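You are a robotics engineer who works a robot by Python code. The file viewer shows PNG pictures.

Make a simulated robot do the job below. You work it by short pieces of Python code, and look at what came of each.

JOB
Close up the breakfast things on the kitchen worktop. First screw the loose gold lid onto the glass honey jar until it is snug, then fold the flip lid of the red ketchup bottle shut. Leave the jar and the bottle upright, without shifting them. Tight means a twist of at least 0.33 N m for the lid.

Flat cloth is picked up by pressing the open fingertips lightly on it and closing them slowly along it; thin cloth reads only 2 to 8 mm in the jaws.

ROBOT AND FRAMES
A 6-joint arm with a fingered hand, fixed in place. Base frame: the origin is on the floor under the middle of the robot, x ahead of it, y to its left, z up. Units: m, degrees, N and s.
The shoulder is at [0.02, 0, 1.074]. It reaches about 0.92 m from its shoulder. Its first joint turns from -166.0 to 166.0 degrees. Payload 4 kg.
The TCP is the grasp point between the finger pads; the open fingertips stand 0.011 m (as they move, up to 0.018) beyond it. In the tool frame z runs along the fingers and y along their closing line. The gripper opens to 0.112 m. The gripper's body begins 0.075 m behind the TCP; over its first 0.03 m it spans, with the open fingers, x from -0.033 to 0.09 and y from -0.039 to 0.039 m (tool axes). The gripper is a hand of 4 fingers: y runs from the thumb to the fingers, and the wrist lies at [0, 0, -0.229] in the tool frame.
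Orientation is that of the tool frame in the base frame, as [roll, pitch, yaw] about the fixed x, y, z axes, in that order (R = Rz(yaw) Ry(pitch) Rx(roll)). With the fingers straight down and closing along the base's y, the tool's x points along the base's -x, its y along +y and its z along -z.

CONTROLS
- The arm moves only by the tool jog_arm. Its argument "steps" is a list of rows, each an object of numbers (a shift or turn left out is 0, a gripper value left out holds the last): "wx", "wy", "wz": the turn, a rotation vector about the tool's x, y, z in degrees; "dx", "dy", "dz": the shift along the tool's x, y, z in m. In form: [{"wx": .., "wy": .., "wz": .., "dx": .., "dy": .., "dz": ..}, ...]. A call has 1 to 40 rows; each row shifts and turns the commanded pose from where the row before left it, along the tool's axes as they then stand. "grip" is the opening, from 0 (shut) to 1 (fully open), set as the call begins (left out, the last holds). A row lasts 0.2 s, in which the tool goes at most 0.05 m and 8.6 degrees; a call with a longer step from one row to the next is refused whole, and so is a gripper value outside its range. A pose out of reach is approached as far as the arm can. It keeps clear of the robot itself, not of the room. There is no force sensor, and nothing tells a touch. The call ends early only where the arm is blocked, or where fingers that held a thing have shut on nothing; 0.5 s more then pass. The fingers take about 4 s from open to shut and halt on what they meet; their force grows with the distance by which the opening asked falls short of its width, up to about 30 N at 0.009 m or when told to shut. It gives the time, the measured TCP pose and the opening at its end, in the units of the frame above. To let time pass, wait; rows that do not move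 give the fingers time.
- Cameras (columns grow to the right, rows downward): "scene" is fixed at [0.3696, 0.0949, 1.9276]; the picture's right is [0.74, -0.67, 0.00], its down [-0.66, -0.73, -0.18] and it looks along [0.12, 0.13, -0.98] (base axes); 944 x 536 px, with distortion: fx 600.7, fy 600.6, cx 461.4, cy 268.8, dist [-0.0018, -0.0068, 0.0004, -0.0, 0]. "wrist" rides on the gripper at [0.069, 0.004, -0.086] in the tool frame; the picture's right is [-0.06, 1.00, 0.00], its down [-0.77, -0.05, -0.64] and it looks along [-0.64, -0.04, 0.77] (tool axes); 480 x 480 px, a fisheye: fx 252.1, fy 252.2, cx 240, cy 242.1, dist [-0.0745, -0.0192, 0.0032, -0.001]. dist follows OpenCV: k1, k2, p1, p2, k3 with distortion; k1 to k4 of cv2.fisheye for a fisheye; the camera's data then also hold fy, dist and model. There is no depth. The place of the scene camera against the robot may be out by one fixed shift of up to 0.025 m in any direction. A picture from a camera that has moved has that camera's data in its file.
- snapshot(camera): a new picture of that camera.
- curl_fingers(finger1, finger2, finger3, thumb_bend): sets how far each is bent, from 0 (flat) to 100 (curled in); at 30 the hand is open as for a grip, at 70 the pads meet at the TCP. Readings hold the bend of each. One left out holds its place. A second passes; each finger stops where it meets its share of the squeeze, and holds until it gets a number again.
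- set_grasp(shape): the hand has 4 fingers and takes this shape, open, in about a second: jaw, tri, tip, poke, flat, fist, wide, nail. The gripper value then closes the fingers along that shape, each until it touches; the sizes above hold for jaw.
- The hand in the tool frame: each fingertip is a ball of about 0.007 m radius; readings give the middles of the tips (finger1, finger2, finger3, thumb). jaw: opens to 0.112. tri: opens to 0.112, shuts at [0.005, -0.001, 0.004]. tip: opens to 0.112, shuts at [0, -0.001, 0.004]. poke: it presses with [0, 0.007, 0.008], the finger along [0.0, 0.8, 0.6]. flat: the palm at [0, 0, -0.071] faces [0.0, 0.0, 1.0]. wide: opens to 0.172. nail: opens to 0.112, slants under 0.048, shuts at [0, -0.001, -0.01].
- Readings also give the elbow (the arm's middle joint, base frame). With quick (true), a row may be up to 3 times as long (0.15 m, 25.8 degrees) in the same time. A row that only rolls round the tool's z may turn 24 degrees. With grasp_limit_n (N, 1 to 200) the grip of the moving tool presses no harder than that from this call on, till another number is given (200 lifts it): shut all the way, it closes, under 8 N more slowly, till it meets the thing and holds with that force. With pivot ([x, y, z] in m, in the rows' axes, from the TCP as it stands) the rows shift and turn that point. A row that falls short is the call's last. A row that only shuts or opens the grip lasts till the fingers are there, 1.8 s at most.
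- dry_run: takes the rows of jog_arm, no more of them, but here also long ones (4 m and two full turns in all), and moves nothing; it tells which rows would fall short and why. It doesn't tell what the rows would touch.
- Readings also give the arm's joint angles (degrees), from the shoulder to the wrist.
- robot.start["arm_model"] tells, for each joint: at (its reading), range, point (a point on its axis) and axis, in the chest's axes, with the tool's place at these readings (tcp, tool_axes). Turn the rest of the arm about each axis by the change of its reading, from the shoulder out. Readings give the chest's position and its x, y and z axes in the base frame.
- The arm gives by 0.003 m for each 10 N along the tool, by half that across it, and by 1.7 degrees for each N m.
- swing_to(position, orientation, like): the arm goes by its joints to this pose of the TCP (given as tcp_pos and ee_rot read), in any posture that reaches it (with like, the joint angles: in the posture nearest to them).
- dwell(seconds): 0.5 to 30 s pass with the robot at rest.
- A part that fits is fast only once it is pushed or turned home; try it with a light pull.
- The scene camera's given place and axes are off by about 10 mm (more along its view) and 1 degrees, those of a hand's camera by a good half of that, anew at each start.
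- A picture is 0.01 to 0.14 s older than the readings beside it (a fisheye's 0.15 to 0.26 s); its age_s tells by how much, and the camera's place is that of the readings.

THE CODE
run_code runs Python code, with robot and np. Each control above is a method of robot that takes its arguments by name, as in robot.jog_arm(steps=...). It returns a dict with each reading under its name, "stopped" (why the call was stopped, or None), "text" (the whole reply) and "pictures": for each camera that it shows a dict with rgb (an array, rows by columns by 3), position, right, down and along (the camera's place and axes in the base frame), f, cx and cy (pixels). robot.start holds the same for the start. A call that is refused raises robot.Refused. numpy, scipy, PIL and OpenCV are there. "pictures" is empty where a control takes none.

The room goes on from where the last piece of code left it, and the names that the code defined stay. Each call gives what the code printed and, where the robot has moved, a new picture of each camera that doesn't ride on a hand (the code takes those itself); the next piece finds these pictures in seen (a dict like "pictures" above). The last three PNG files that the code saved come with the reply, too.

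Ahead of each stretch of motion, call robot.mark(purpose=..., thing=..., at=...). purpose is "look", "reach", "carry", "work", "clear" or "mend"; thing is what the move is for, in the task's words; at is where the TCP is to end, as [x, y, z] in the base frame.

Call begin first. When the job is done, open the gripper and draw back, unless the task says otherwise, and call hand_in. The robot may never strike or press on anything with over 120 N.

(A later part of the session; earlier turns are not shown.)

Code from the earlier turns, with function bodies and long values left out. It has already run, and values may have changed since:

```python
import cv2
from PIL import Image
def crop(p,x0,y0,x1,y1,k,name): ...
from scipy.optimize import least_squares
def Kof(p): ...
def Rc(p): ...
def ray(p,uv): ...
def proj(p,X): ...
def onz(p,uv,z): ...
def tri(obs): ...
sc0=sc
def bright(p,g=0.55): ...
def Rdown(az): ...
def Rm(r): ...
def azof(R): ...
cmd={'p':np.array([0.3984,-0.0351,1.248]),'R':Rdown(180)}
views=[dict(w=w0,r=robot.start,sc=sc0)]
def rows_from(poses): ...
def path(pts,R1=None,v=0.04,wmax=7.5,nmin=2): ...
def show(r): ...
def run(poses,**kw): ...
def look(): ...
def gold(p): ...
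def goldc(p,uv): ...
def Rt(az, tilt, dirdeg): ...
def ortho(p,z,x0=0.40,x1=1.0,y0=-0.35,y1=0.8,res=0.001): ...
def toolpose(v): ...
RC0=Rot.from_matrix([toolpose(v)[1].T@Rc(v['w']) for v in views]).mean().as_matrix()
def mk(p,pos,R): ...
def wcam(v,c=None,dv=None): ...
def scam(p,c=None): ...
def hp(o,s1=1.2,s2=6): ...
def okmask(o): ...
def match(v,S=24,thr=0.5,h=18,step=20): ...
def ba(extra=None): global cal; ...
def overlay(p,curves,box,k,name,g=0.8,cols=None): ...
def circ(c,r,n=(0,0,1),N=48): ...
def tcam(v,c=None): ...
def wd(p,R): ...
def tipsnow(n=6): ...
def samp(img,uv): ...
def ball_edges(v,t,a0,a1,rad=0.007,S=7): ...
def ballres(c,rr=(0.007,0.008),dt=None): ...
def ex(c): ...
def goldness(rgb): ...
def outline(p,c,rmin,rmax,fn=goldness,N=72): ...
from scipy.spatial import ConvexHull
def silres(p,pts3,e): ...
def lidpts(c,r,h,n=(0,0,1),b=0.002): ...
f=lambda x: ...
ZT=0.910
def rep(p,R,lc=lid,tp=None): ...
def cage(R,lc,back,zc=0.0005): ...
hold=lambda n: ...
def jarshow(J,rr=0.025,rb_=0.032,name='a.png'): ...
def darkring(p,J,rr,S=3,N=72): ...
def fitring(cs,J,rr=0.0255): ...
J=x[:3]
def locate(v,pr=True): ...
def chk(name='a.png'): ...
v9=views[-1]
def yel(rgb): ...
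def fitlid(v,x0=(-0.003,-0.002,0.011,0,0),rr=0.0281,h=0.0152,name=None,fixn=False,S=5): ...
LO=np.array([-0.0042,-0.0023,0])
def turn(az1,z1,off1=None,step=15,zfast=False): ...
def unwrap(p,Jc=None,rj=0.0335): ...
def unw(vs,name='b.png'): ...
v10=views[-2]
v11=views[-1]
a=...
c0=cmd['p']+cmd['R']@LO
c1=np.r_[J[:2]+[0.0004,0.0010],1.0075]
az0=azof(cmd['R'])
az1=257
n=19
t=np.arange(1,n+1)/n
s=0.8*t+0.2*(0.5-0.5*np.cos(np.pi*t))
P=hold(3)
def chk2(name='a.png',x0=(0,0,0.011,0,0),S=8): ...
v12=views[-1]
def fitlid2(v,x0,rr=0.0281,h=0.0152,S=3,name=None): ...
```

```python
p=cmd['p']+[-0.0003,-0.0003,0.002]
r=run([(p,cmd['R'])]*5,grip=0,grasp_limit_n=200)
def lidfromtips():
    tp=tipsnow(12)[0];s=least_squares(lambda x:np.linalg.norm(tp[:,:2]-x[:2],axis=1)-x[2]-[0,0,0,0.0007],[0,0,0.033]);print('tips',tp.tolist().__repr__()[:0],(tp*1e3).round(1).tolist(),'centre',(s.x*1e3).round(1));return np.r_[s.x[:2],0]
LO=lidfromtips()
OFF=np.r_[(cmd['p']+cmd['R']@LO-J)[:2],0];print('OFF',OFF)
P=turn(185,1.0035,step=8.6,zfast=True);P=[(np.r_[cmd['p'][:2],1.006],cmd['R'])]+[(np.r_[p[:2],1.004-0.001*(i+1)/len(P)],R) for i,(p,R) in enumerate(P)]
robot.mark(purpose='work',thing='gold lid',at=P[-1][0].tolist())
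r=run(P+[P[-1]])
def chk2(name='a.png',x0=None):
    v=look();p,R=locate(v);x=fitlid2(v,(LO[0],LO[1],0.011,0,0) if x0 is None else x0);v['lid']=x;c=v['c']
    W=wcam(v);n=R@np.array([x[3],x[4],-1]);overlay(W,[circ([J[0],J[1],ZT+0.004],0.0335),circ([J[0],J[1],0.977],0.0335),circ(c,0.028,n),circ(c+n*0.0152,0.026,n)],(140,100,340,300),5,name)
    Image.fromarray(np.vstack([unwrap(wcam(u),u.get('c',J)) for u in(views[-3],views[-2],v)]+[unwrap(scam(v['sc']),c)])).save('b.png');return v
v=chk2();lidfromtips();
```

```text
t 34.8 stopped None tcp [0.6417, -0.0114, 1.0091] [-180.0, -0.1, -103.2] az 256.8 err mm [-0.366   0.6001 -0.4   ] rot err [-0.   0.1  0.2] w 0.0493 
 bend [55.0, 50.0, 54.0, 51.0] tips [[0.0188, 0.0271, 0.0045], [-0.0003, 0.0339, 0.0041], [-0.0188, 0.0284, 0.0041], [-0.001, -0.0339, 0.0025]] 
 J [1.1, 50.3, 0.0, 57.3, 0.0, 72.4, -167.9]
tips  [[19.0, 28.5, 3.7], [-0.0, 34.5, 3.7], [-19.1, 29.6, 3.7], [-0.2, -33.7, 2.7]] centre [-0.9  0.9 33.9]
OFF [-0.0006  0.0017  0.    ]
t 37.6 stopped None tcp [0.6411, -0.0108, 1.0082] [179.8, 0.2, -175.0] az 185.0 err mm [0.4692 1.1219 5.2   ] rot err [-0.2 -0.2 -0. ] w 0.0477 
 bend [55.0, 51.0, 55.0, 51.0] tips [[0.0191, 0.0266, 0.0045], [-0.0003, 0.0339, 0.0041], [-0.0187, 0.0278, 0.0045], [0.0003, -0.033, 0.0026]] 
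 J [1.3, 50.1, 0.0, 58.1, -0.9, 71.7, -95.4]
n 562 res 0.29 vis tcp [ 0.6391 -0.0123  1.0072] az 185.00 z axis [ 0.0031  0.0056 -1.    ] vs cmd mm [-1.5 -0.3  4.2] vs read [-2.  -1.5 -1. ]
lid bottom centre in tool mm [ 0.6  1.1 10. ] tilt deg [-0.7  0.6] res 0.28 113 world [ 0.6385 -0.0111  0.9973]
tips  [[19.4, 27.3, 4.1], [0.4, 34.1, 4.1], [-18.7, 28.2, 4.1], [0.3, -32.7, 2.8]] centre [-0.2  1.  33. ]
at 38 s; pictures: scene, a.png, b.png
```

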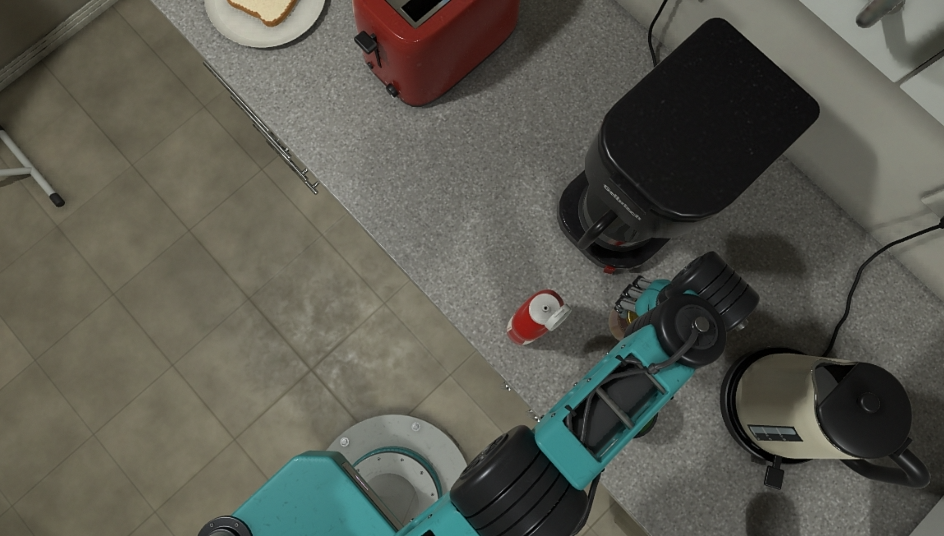

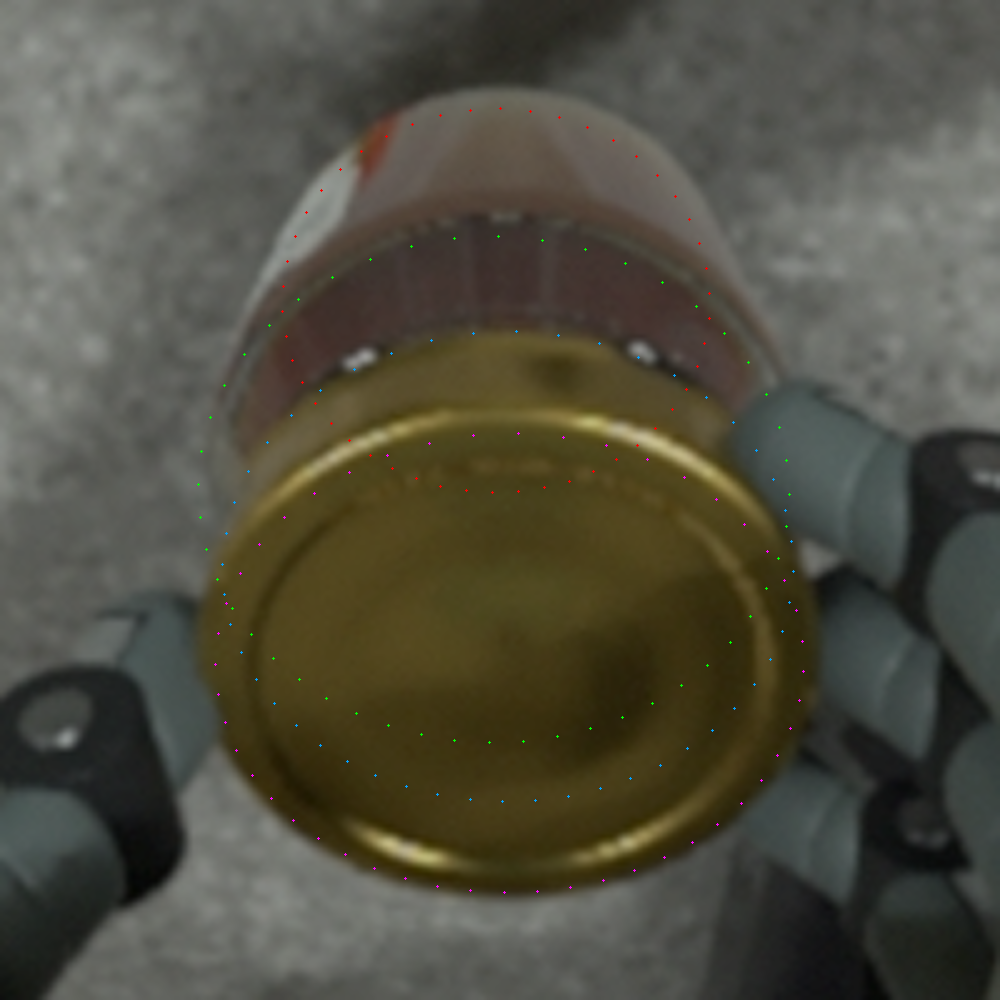

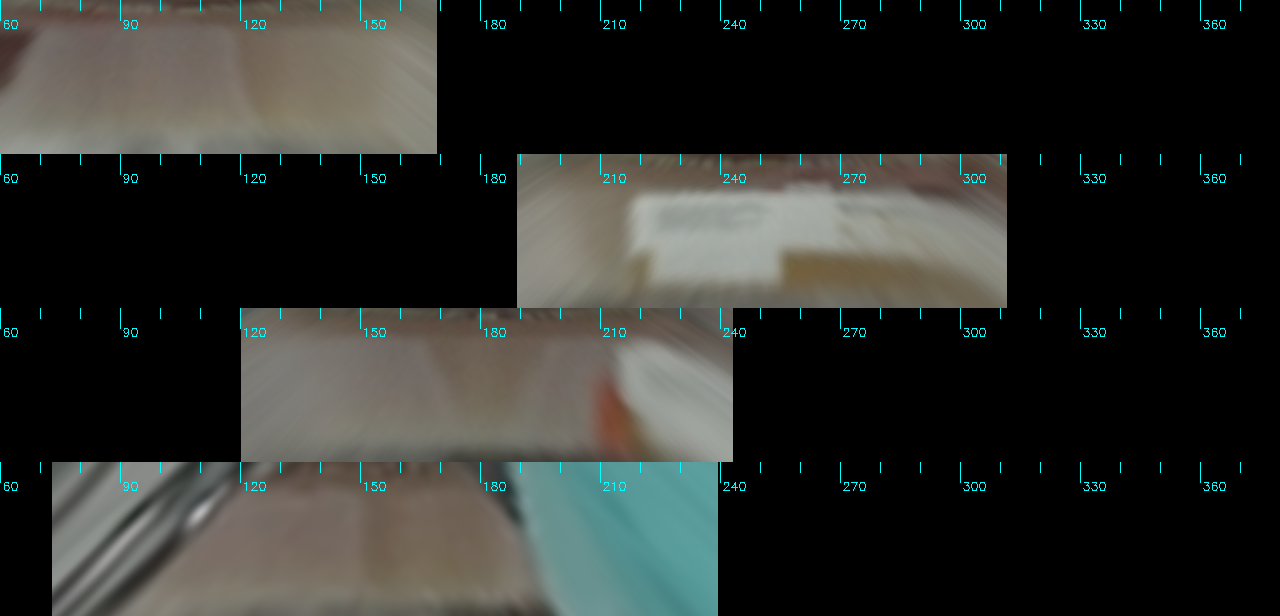

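```python
OFF=OFF+[0.001,-0.0007,0]
P=turn(112,1.0010,step=8.6)
robot.mark(purpose='work',thing='gold lid',at=P[-1][0].tolist())
r=run(P+[P[-1]]);v=chk2();lidfromtips();
```

```text
t 40.5 stopped None tcp [0.64, -0.0099, 1.0075] [179.6, -0.1, 112.0] az 112.0 err mm [-1.2695  1.3129  6.5   ] rot err [-0.4  0.1  0. ] w 0.0477 
 bend [55.0, 51.0, 55.0, 51.0] tips [[0.0191, 0.0266, 0.0045], [-0.0003, 0.0339, 0.0041], [-0.0187, 0.0278, 0.0045], [0.0003, -0.033, 0.0026]] 
 J [1.1, 50.1, 0.0, 58.3, -0.7, 71.2, -22.5]
n 240 res 0.27 vis tcp [ 0.6403 -0.009   1.0063] az 113.86 z axis [ 0.0069 -0.0001 -1.    ] vs cmd mm [-1.   2.2  5.3] vs read [ 0.3  0.9 -1.2]
lid bottom centre in tool mm [0.9 1.  9.4] tilt deg [-0.5  1. ] res 0.22 107 world [ 0.6409 -0.0078  0.9969]
tips  [[19.3, 26.8, 4.1], [0.4, 33.7, 3.8], [-18.8, 27.8, 3.8], [0.3, -33.3, 2.8]] centre [-0.4  0.5 33. ]
at 40 s; pictures: scene, a.png, b.png
```

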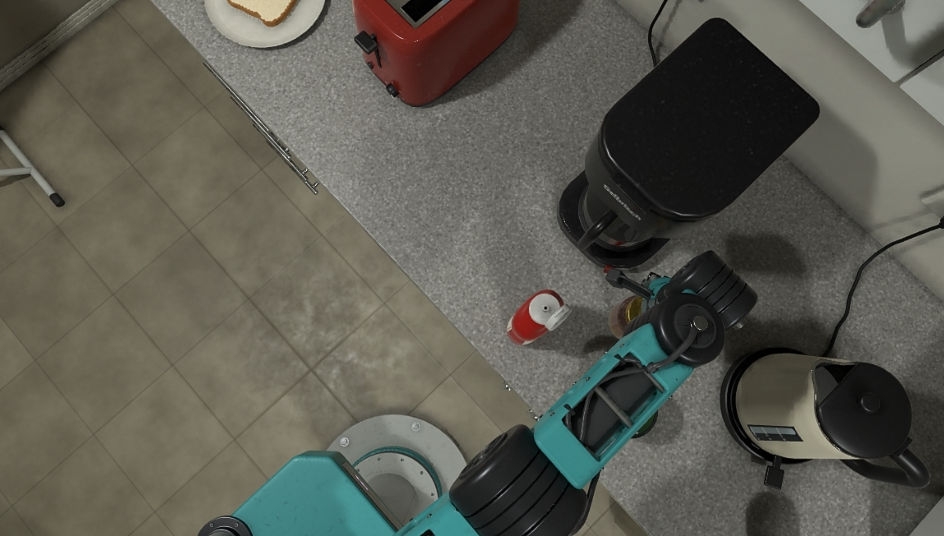

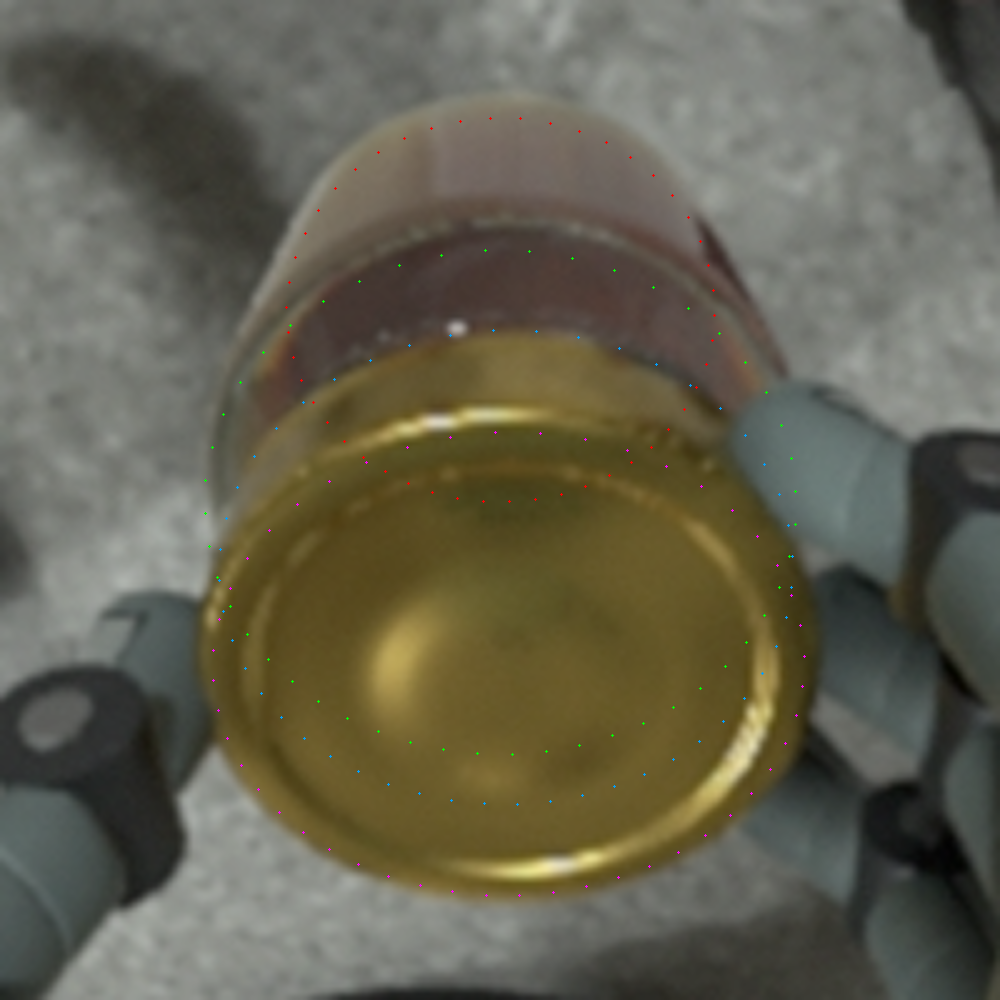

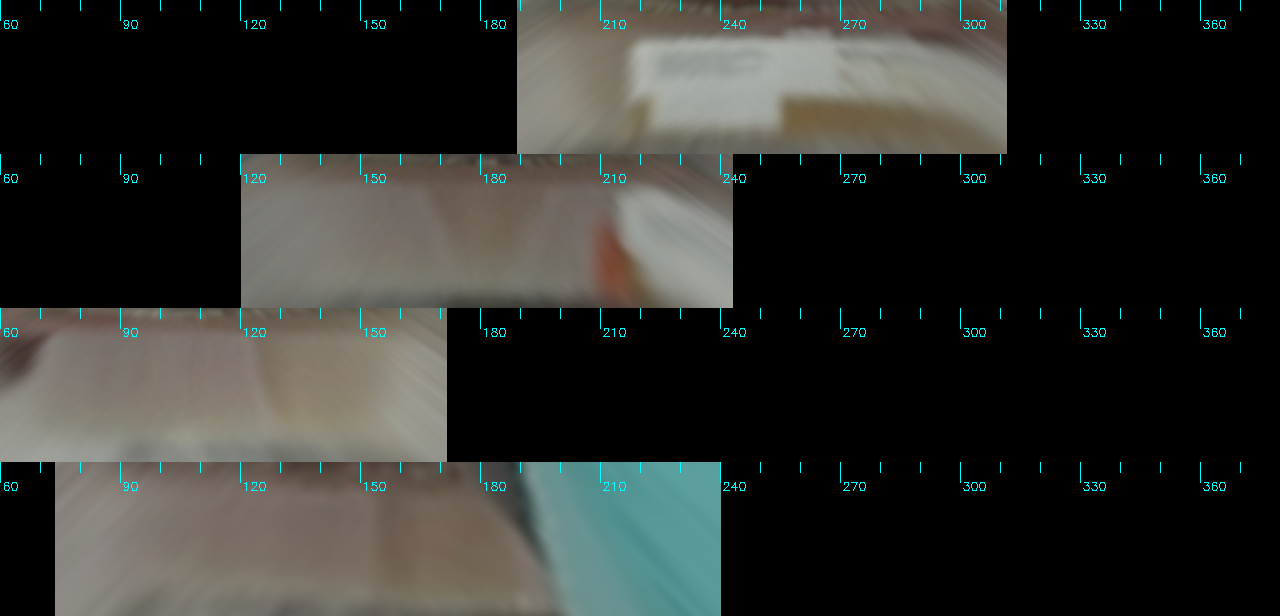

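```python
def rewind(zrel,az1=257,cxy=None,z1=None):
    robot.mark(purpose='reach',thing='gold lid',at=[float(J[0]),float(J[1]),zrel])
    run([(np.r_[cmd['p'][:2],zrel],cmd['R'])])
    c0=cmd['p']+cmd['R']@LO;c1=np.r_[c0[:2] if cxy is None else cxy,zrel if z1 is None else z1];az0=azof(cmd['R'])
    n=int(np.ceil(abs(az1-az0)/7.7));t=np.arange(1,n+1)/n;s=0.8*t+0.2*(0.5-0.5*np.cos(np.pi*t));P=hold(3)
    for u_ in s:
        R=Rdown(az0+(az1-az0)*u_);P.append((c0+(c1-c0)*u_-R@LO*(1-u_),R))
    return run(P+[P[-1]],grip=0.60)
r=rewind(1.007,z1=1.0085)
v=chk2(x0=(0,0.0005,0.011,0,0))
a=np.hstack([cv2.resize(bright(s_,0.7)[280:355,600:660],None,fx=8,fy=8,interpolation=cv2.INTER_CUBIC) for s_ in(sc0,views[-2]['sc'],v['sc'])]);Image.fromarray(a).save('c.png')
```

```text
t 40.9 stopped None tcp [0.6417, -0.01, 1.0077] [179.8, -0.2, 112.1] az 112.1 err mm [0.4305 1.2129 0.7   ] rot err [-0.2  0.2 -0.1] w 0.0477 
 bend [55.0, 51.0, 55.0, 51.0] tips [[0.0191, 0.0266, 0.0045], [-0.0003, 0.0339, 0.0041], [-0.0187, 0.0278, 0.0045], [0.0003, -0.033, 0.0026]] 
 J [1.1, 50.2, 0.0, 57.9, -0.7, 71.8, -22.4]
t 47.0 stopped None tcp [0.643, -0.0126, 1.0102] [-179.9, 0.0, -102.9] az 257.1 err mm [ 0.5978 -0.9267  1.7   ] rot err [ 0.1 -0.  -0.1] w 0.0672 
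 bend [46.0, 46.0, 46.0, 46.0] tips [[0.0192, 0.0396, 0.0038], [0.0004, 0.0406, 0.0044], [-0.0183, 0.0413, 0.0047], [0.0001, -0.0417, 0.003]] 
 J [1.1, 50.6, 0.0, 56.7, 0.3, 72.8, -168.4]
n 467 res 0.26 vis tcp [ 0.6424 -0.0136  1.0079] az 257.08 z axis [-0.0022  0.0006 -1.    ] vs cmd mm [ 0.  -1.9 -0.6] vs read [-0.6 -1.  -2.3]
lid bottom centre in tool mm [-0.6  2.  10.4] tilt deg [-0.8 -2.8] res 0.3 93 world [ 0.6406 -0.0126  0.9975]
at 47 s; pictures: scene, a.png, b.png, c.png
```

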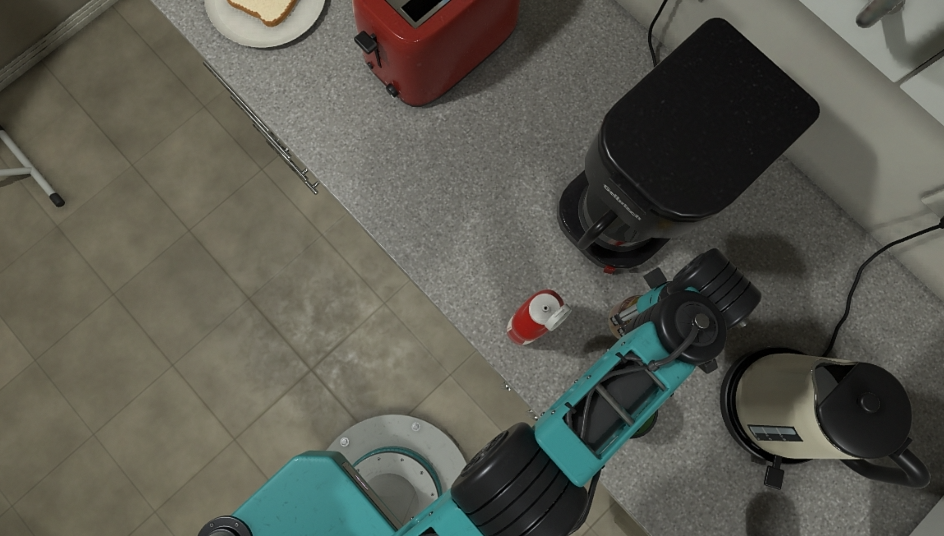

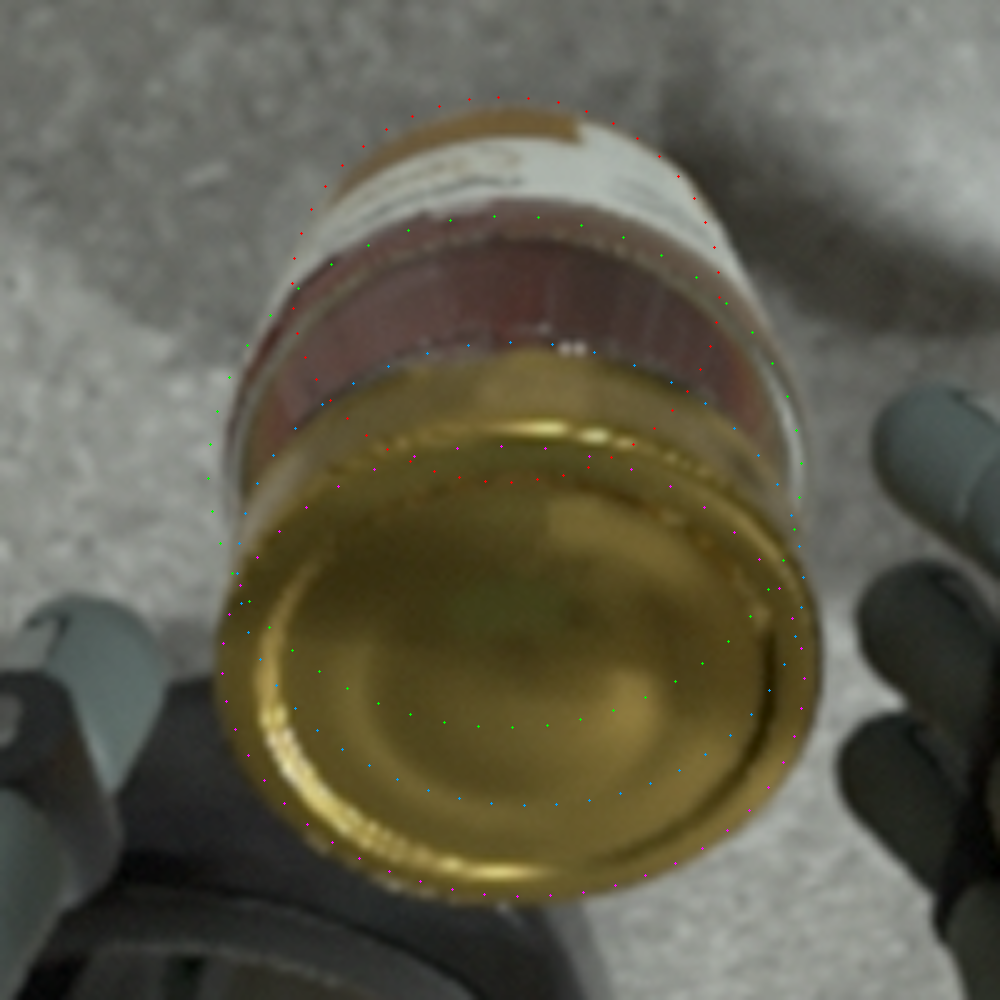

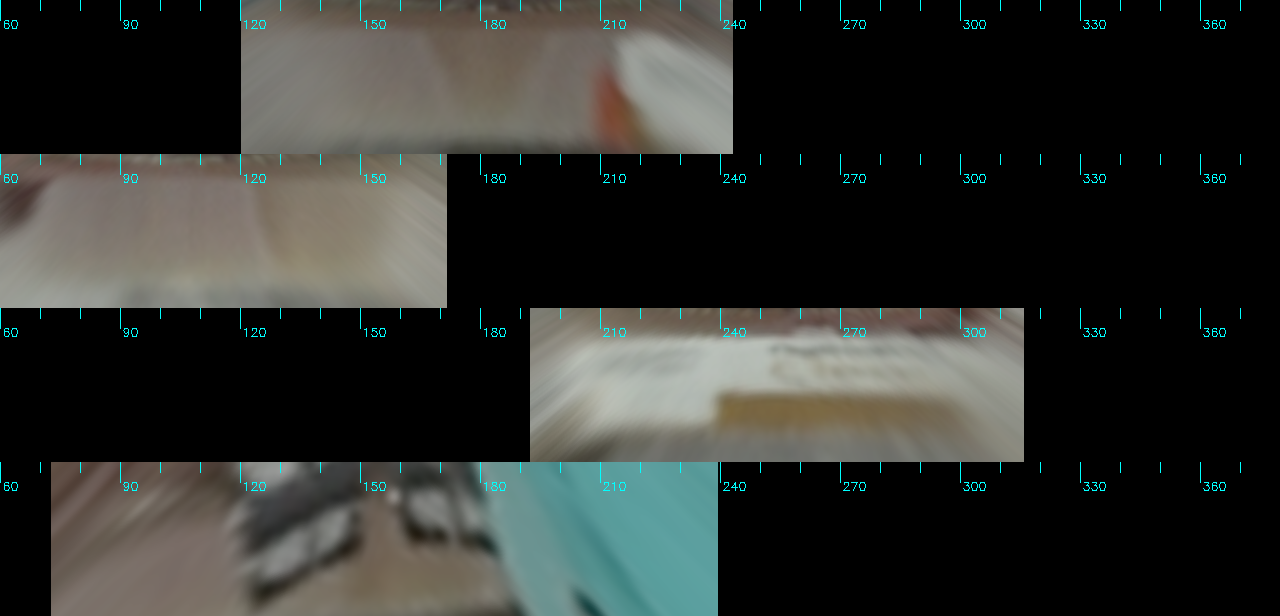

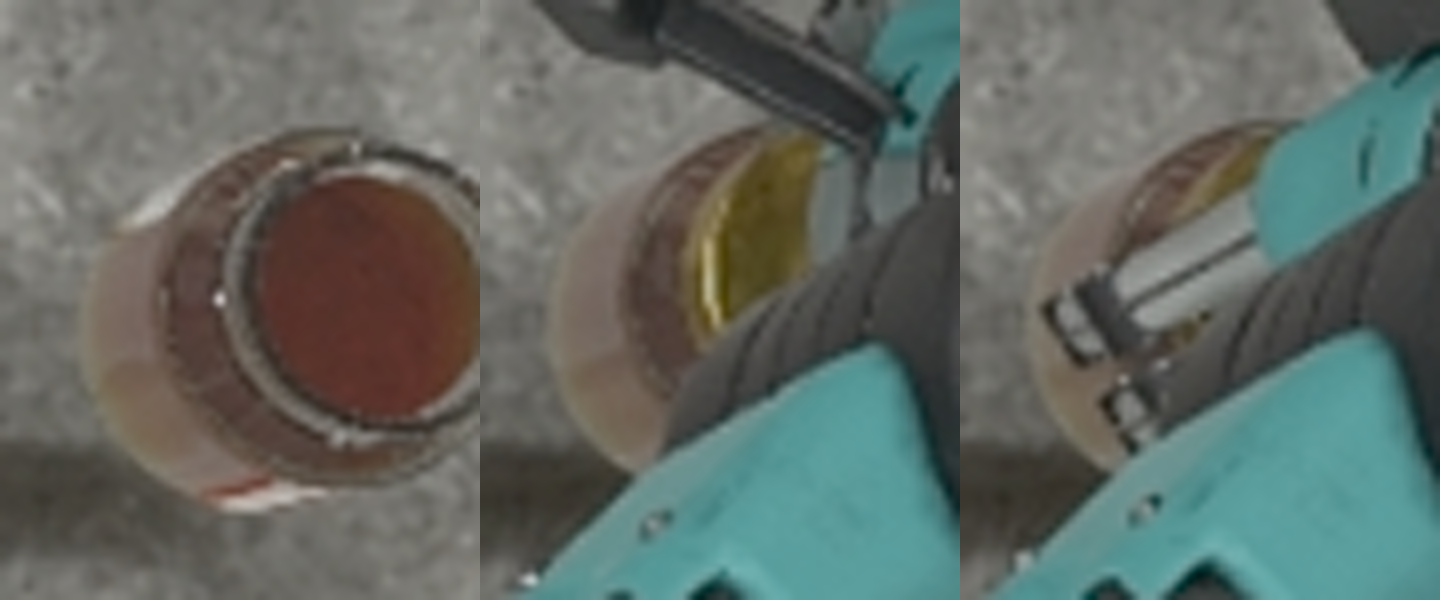

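```python
p=cmd['p']+[-0.001,0.0008,0.0]
r=run([(p,cmd['R'])]*5,grip=0)
LO=lidfromtips()
OFF=np.r_[(cmd['p']+cmd['R']@LO-J)[:2],0]+[0.0005,-0.0005,0];print('OFF',OFF)
P=turn(212,1.0,step=7);P=[(np.r_[cmd['p'][:2],z],cmd['R']) for z in(1.003,0.998)]+[(np.r_[p[:2],0.9965-0.0005*(i+1)/len(P)],R) for i,(p,R) in enumerate(P)]
robot.mark(purpose='work',thing='gold lid',at=P[-1][0].tolist())
r=run(P+[P[-1]]);v=chk2();lidfromtips();
```

```text
t 48.5 stopped None tcp [0.6401, -0.0102, 1.0088] [-179.9, 0.0, -103.0] az 257.0 err mm [-1.3022  0.6733  0.3   ] rot err [ 0.1 -0.  -0. ] w 0.0499 
 bend [56.0, 50.0, 55.0, 50.0] tips [[0.0196, 0.0271, 0.0044], [0.0004, 0.0334, 0.0042], [-0.0191, 0.028, 0.0042], [-0.0002, -0.0349, 0.003]] 
 J [1.0, 50.3, 0.0, 57.4, 0.2, 72.4, -168.2]
tips  [[18.6, 27.1, 3.6], [-0.4, 34.2, 3.6], [-19.5, 28.3, 3.6], [-0.5, -34.7, 2.6]] centre [-1.3 -0.1 33.9]
OFF [0.0003 0.0026 0.    ]
t 51.1 stopped None tcp [0.6416, -0.0097, 1.0066] [179.7, 0.0, -147.8] az 212.2 err mm [ 0.4988  1.0453 10.6   ] rot err [-0.3  0.  -0.2] w 0.0477 
 bend [57.0, 51.0, 55.0, 51.0] tips [[0.0189, 0.0257, 0.0048], [0.0004, 0.0334, 0.0042], [-0.0191, 0.028, 0.0042], [-0.0005, -0.0321, 0.0015]] 
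 J [1.2, 50.5, 0.0, 57.5, -0.8, 72.1, -122.6]
n 645 res 0.33 vis tcp [ 0.6402 -0.0116  1.0057] az 213.83 z axis [ 0.0028  0.0096 -0.9999] vs cmd mm [-0.9 -0.9  9.7] vs read [-1.4 -1.9 -0.9]
lid bottom centre in tool mm [-0.2  0.8  9.4] tilt deg [-0.1  1.6] res 0.42 111 world [ 0.6399 -0.0107  0.9963]
tips  [[18.9, 26.4, 3.8], [-0.1, 34.5, 4.1], [-19.2, 28.5, 4.1], [-0.2, -32.5, 1.8]] centre [-1.6  1.1 32.9]
at 51 s; pictures: scene, a.png, b.png
```

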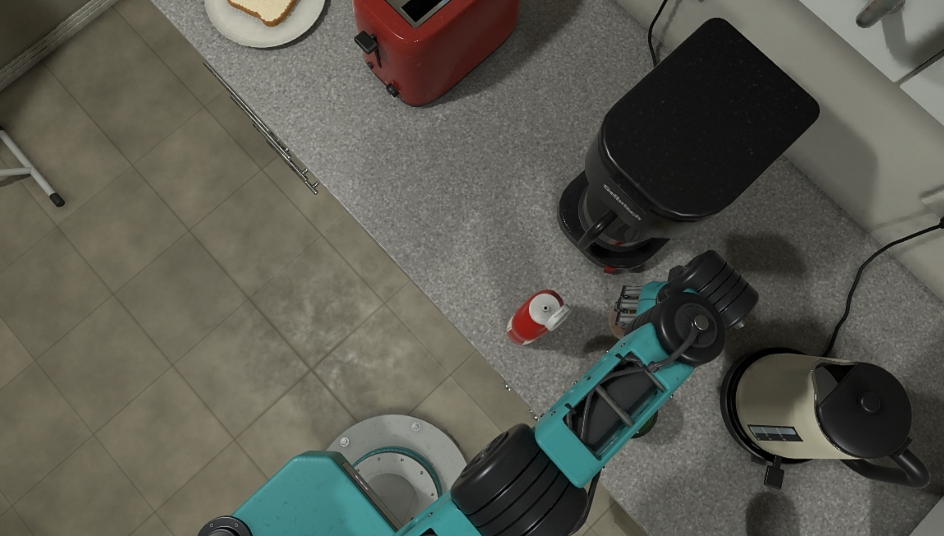

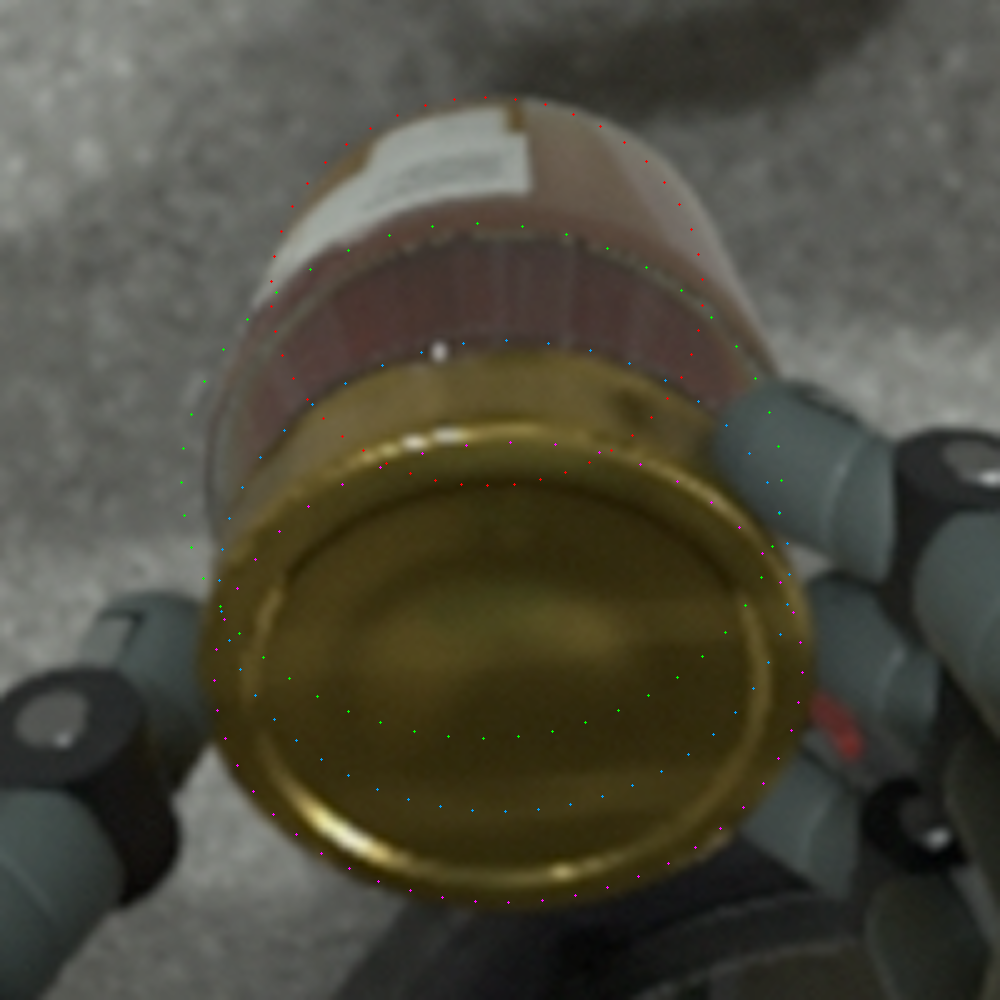

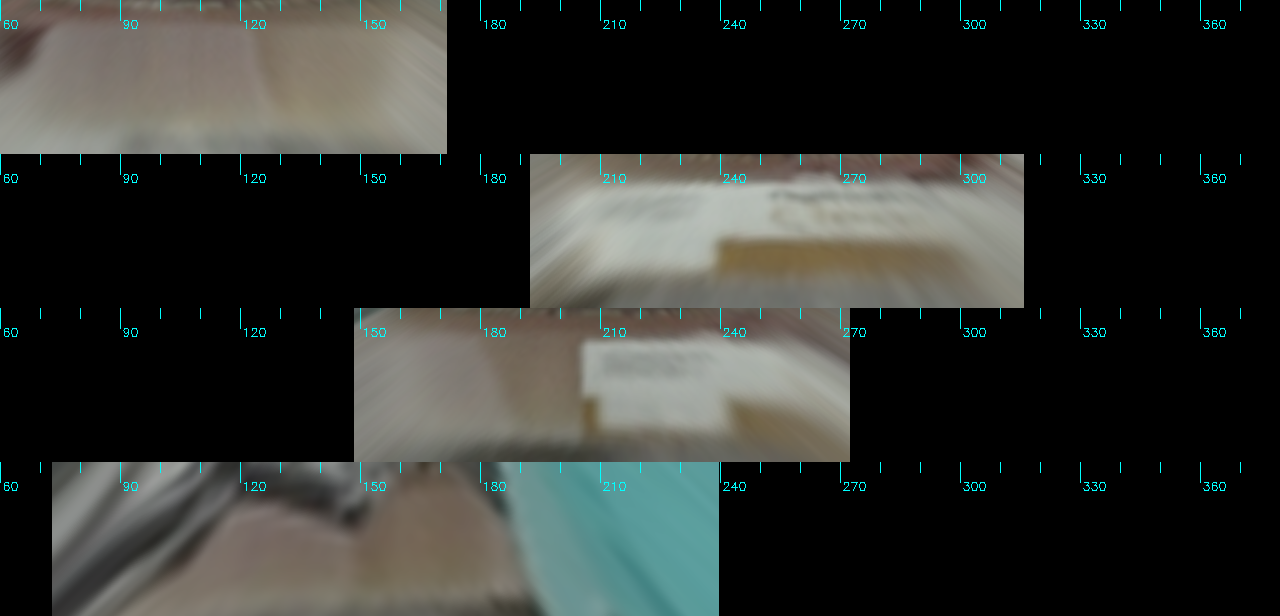

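```python
P=turn(162,0.9952,step=7)
robot.mark(purpose='work',thing='gold lid',at=P[-1][0].tolist())
r=run(P+[P[-1]]);v=chk2();lidfromtips();print('cam az',azof(Rc(v['w'])@RC0.T))
```

```text
t 53.4 stopped None tcp [0.6412, -0.0093, 1.0056] [179.5, 0.4, 162.7] az 162.7 err mm [ 0.1851  0.3246 10.4   ] rot err [-0.5 -0.4 -0.7] w 0.0479 
 bend [57.0, 51.0, 55.0, 51.0] tips [[0.0189, 0.0257, 0.0048], [-0.0002, 0.0329, 0.0041], [-0.0191, 0.028, 0.0042], [-0.0003, -0.0343, 0.0023]] 
 J [1.2, 50.2, 0.0, 58.3, -1.3, 71.0, -72.5]
n 504 res 0.34 vis tcp [ 0.6401 -0.0086  1.0053] az 164.95 z axis [ 0.0121  0.0039 -0.9999] vs cmd mm [-0.9  1.  10.1] vs read [-1.1  0.7 -0.3]
lid bottom centre in tool mm [-0.9  0.6 10. ] tilt deg [0.7 1.1] res 0.3 103 world [ 0.6412 -0.0083  0.9953]
tips  [[19.3, 25.1, 3.7], [0.4, 33.1, 3.7], [-18.7, 28.2, 3.6], [0.3, -34.0, 1.6]] centre [-1.9 -0.2 33.1]
cam az 162.59465959067688
at 53 s; pictures: scene, a.png, b.png
```

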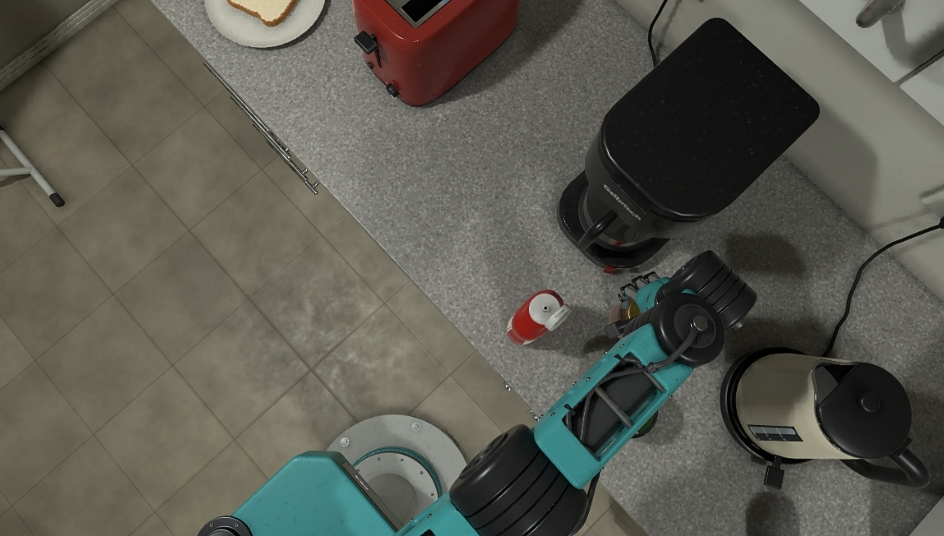

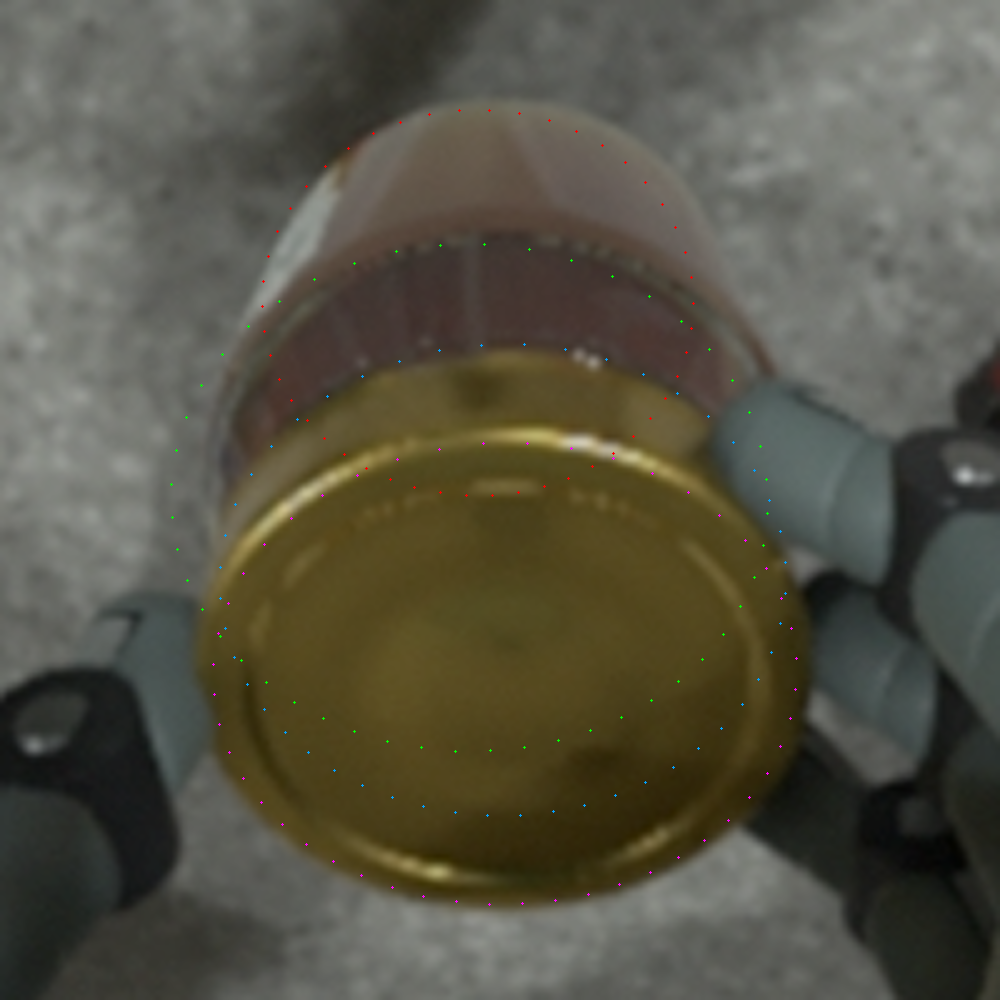

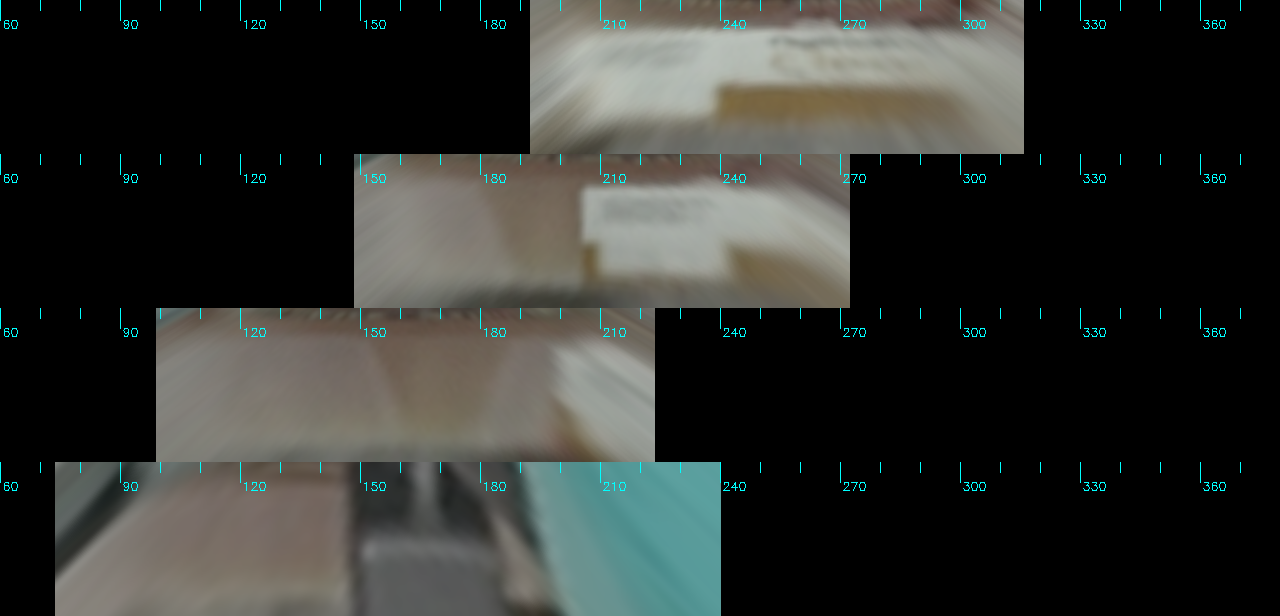

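```python
OFF=OFF+[0.0002,-0.0008,0]
P=turn(142,0.992,step=6);P=[(np.r_[cmd['p'][:2],0.992],cmd['R'])]+[(np.r_[p[:2],0.9915],R) for p,R in P]
robot.mark(purpose='work',thing='gold lid',at=P[-1][0].tolist())
r=run(P+[P[-1]]);v=chk2();lidfromtips();print('cam az',azof(Rc(v['w'])@RC0.T))
```

```text
t 54.9 stopped None tcp [0.6423, -0.0089, 1.0036] [179.1, 0.8, 142.8] az 142.8 err mm [ 0.8501  1.1271 12.1   ] rot err [-0.91 -0.79 -0.81] w 0.0478 
 bend [57.0, 51.0, 55.0, 51.0] tips [[0.0189, 0.0254, 0.0041], [-0.0002, 0.0329, 0.0041], [-0.0191, 0.028, 0.0042], [-0.0003, -0.0343, 0.0023]] 
 J [1.0, 50.0, 0.0, 59.0, -0.8, 69.9, -53.1]
n 368 res 0.27 vis tcp [ 0.6411 -0.008   1.0047] az 144.82 z axis [ 0.0101  0.0061 -0.9999] vs cmd mm [-0.3  2.1 13.2] vs read [-1.2  0.9  1.1]
lid bottom centre in tool mm [-0.6  0.5  8.6] tilt deg [0.  1.1] res 0.26 101 world [ 0.642  -0.0078  0.996 ]
tips  [[19.1, 25.2, 3.8], [0.2, 33.1, 3.7], [-18.7, 28.1, 3.7], [0.2, -33.9, 1.7]] centre [-1.8 -0.2 33.1]
cam az 142.80210876133347
at 55 s; pictures: scene, a.png, b.png
```

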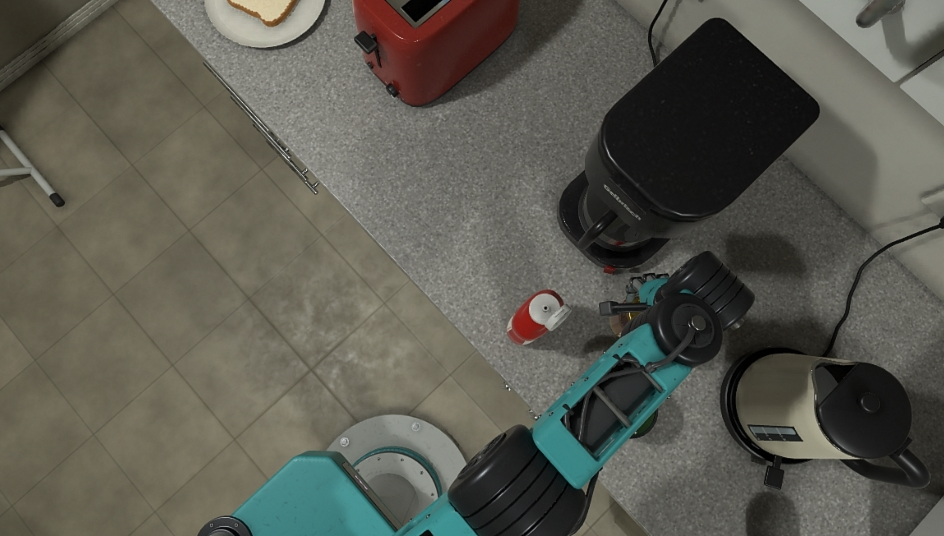

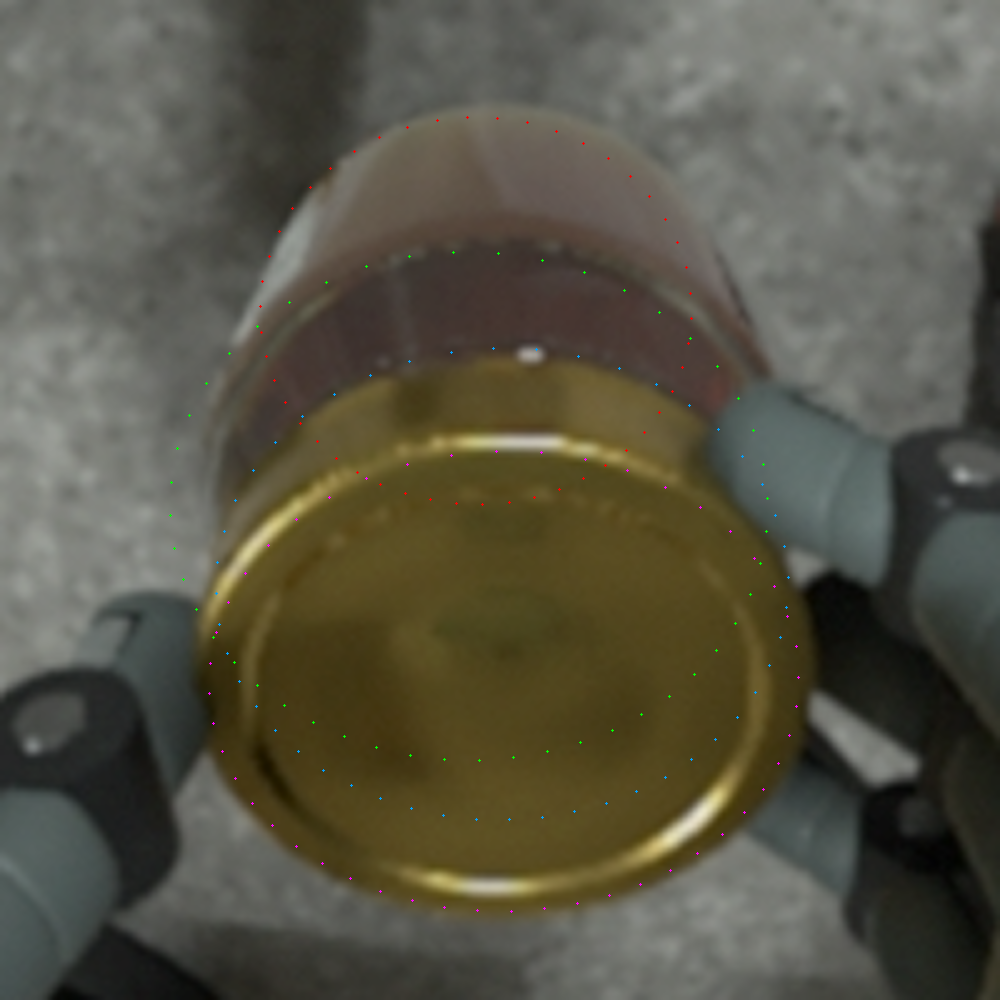

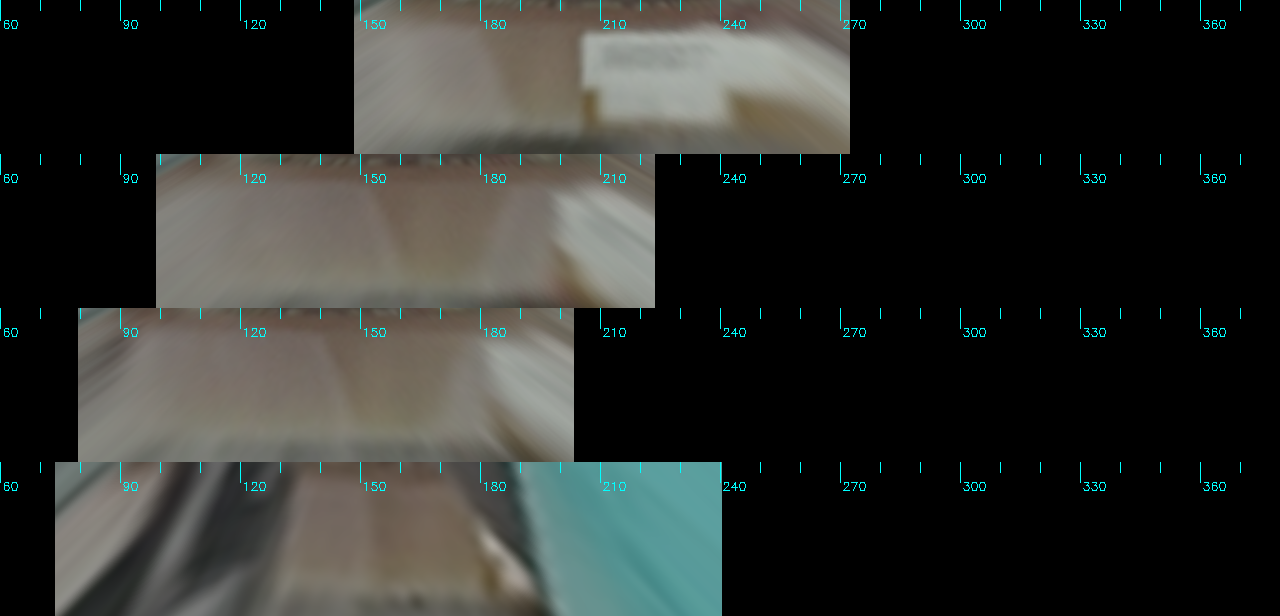

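```python
P=turn(130,0.988,step=5);P=[(np.r_[cmd['p'][:2],0.988],cmd['R'])]+[(np.r_[p[:2],0.9878],R) for p,R in P]
robot.mark(purpose='work',thing='gold lid',at=P[-1][0].tolist())
r=run(P+[P[-1]]);v=chk2();lidfromtips();print('cam az',azof(Rc(v['w'])@RC0.T))
```

```text
t 56.3 stopped None tcp [0.6434, -0.008, 1.0032] [179.0, 0.7, 130.7] az 130.7 err mm [ 1.7481  1.8361 15.4   ] rot err [-1.   -0.69 -0.71] w 0.0477 
 bend [58.0, 52.0, 55.0, 50.0] tips [[0.0181, 0.0236, 0.0024], [-0.0002, 0.0329, 0.0041], [-0.0191, 0.028, 0.0042], [-0.0003, -0.0343, 0.0023]] 
 J [0.9, 50.2, 0.0, 58.8, -0.6, 69.8, -41.2]
n 256 res 0.32 vis tcp [ 0.6423 -0.0074  1.0028] az 131.92 z axis [ 0.02    0.004  -0.9998] vs cmd mm [ 0.7  2.4 15. ] vs read [-1.1  0.6 -0.4]
lid bottom centre in tool mm [ 0.2 -0.2  7.2] tilt deg [-11.8   2.6] res 0.4 83 world [ 0.6422 -0.0073  0.9956]
tips  [[19.3, 24.3, 3.0], [0.3, 33.2, 3.9], [-18.8, 28.0, 3.9], [0.3, -33.8, 1.9]] centre [-2.3 -0.2 33. ]
cam az 130.85626727279384
at 56 s; pictures: scene, a.png, b.png
```

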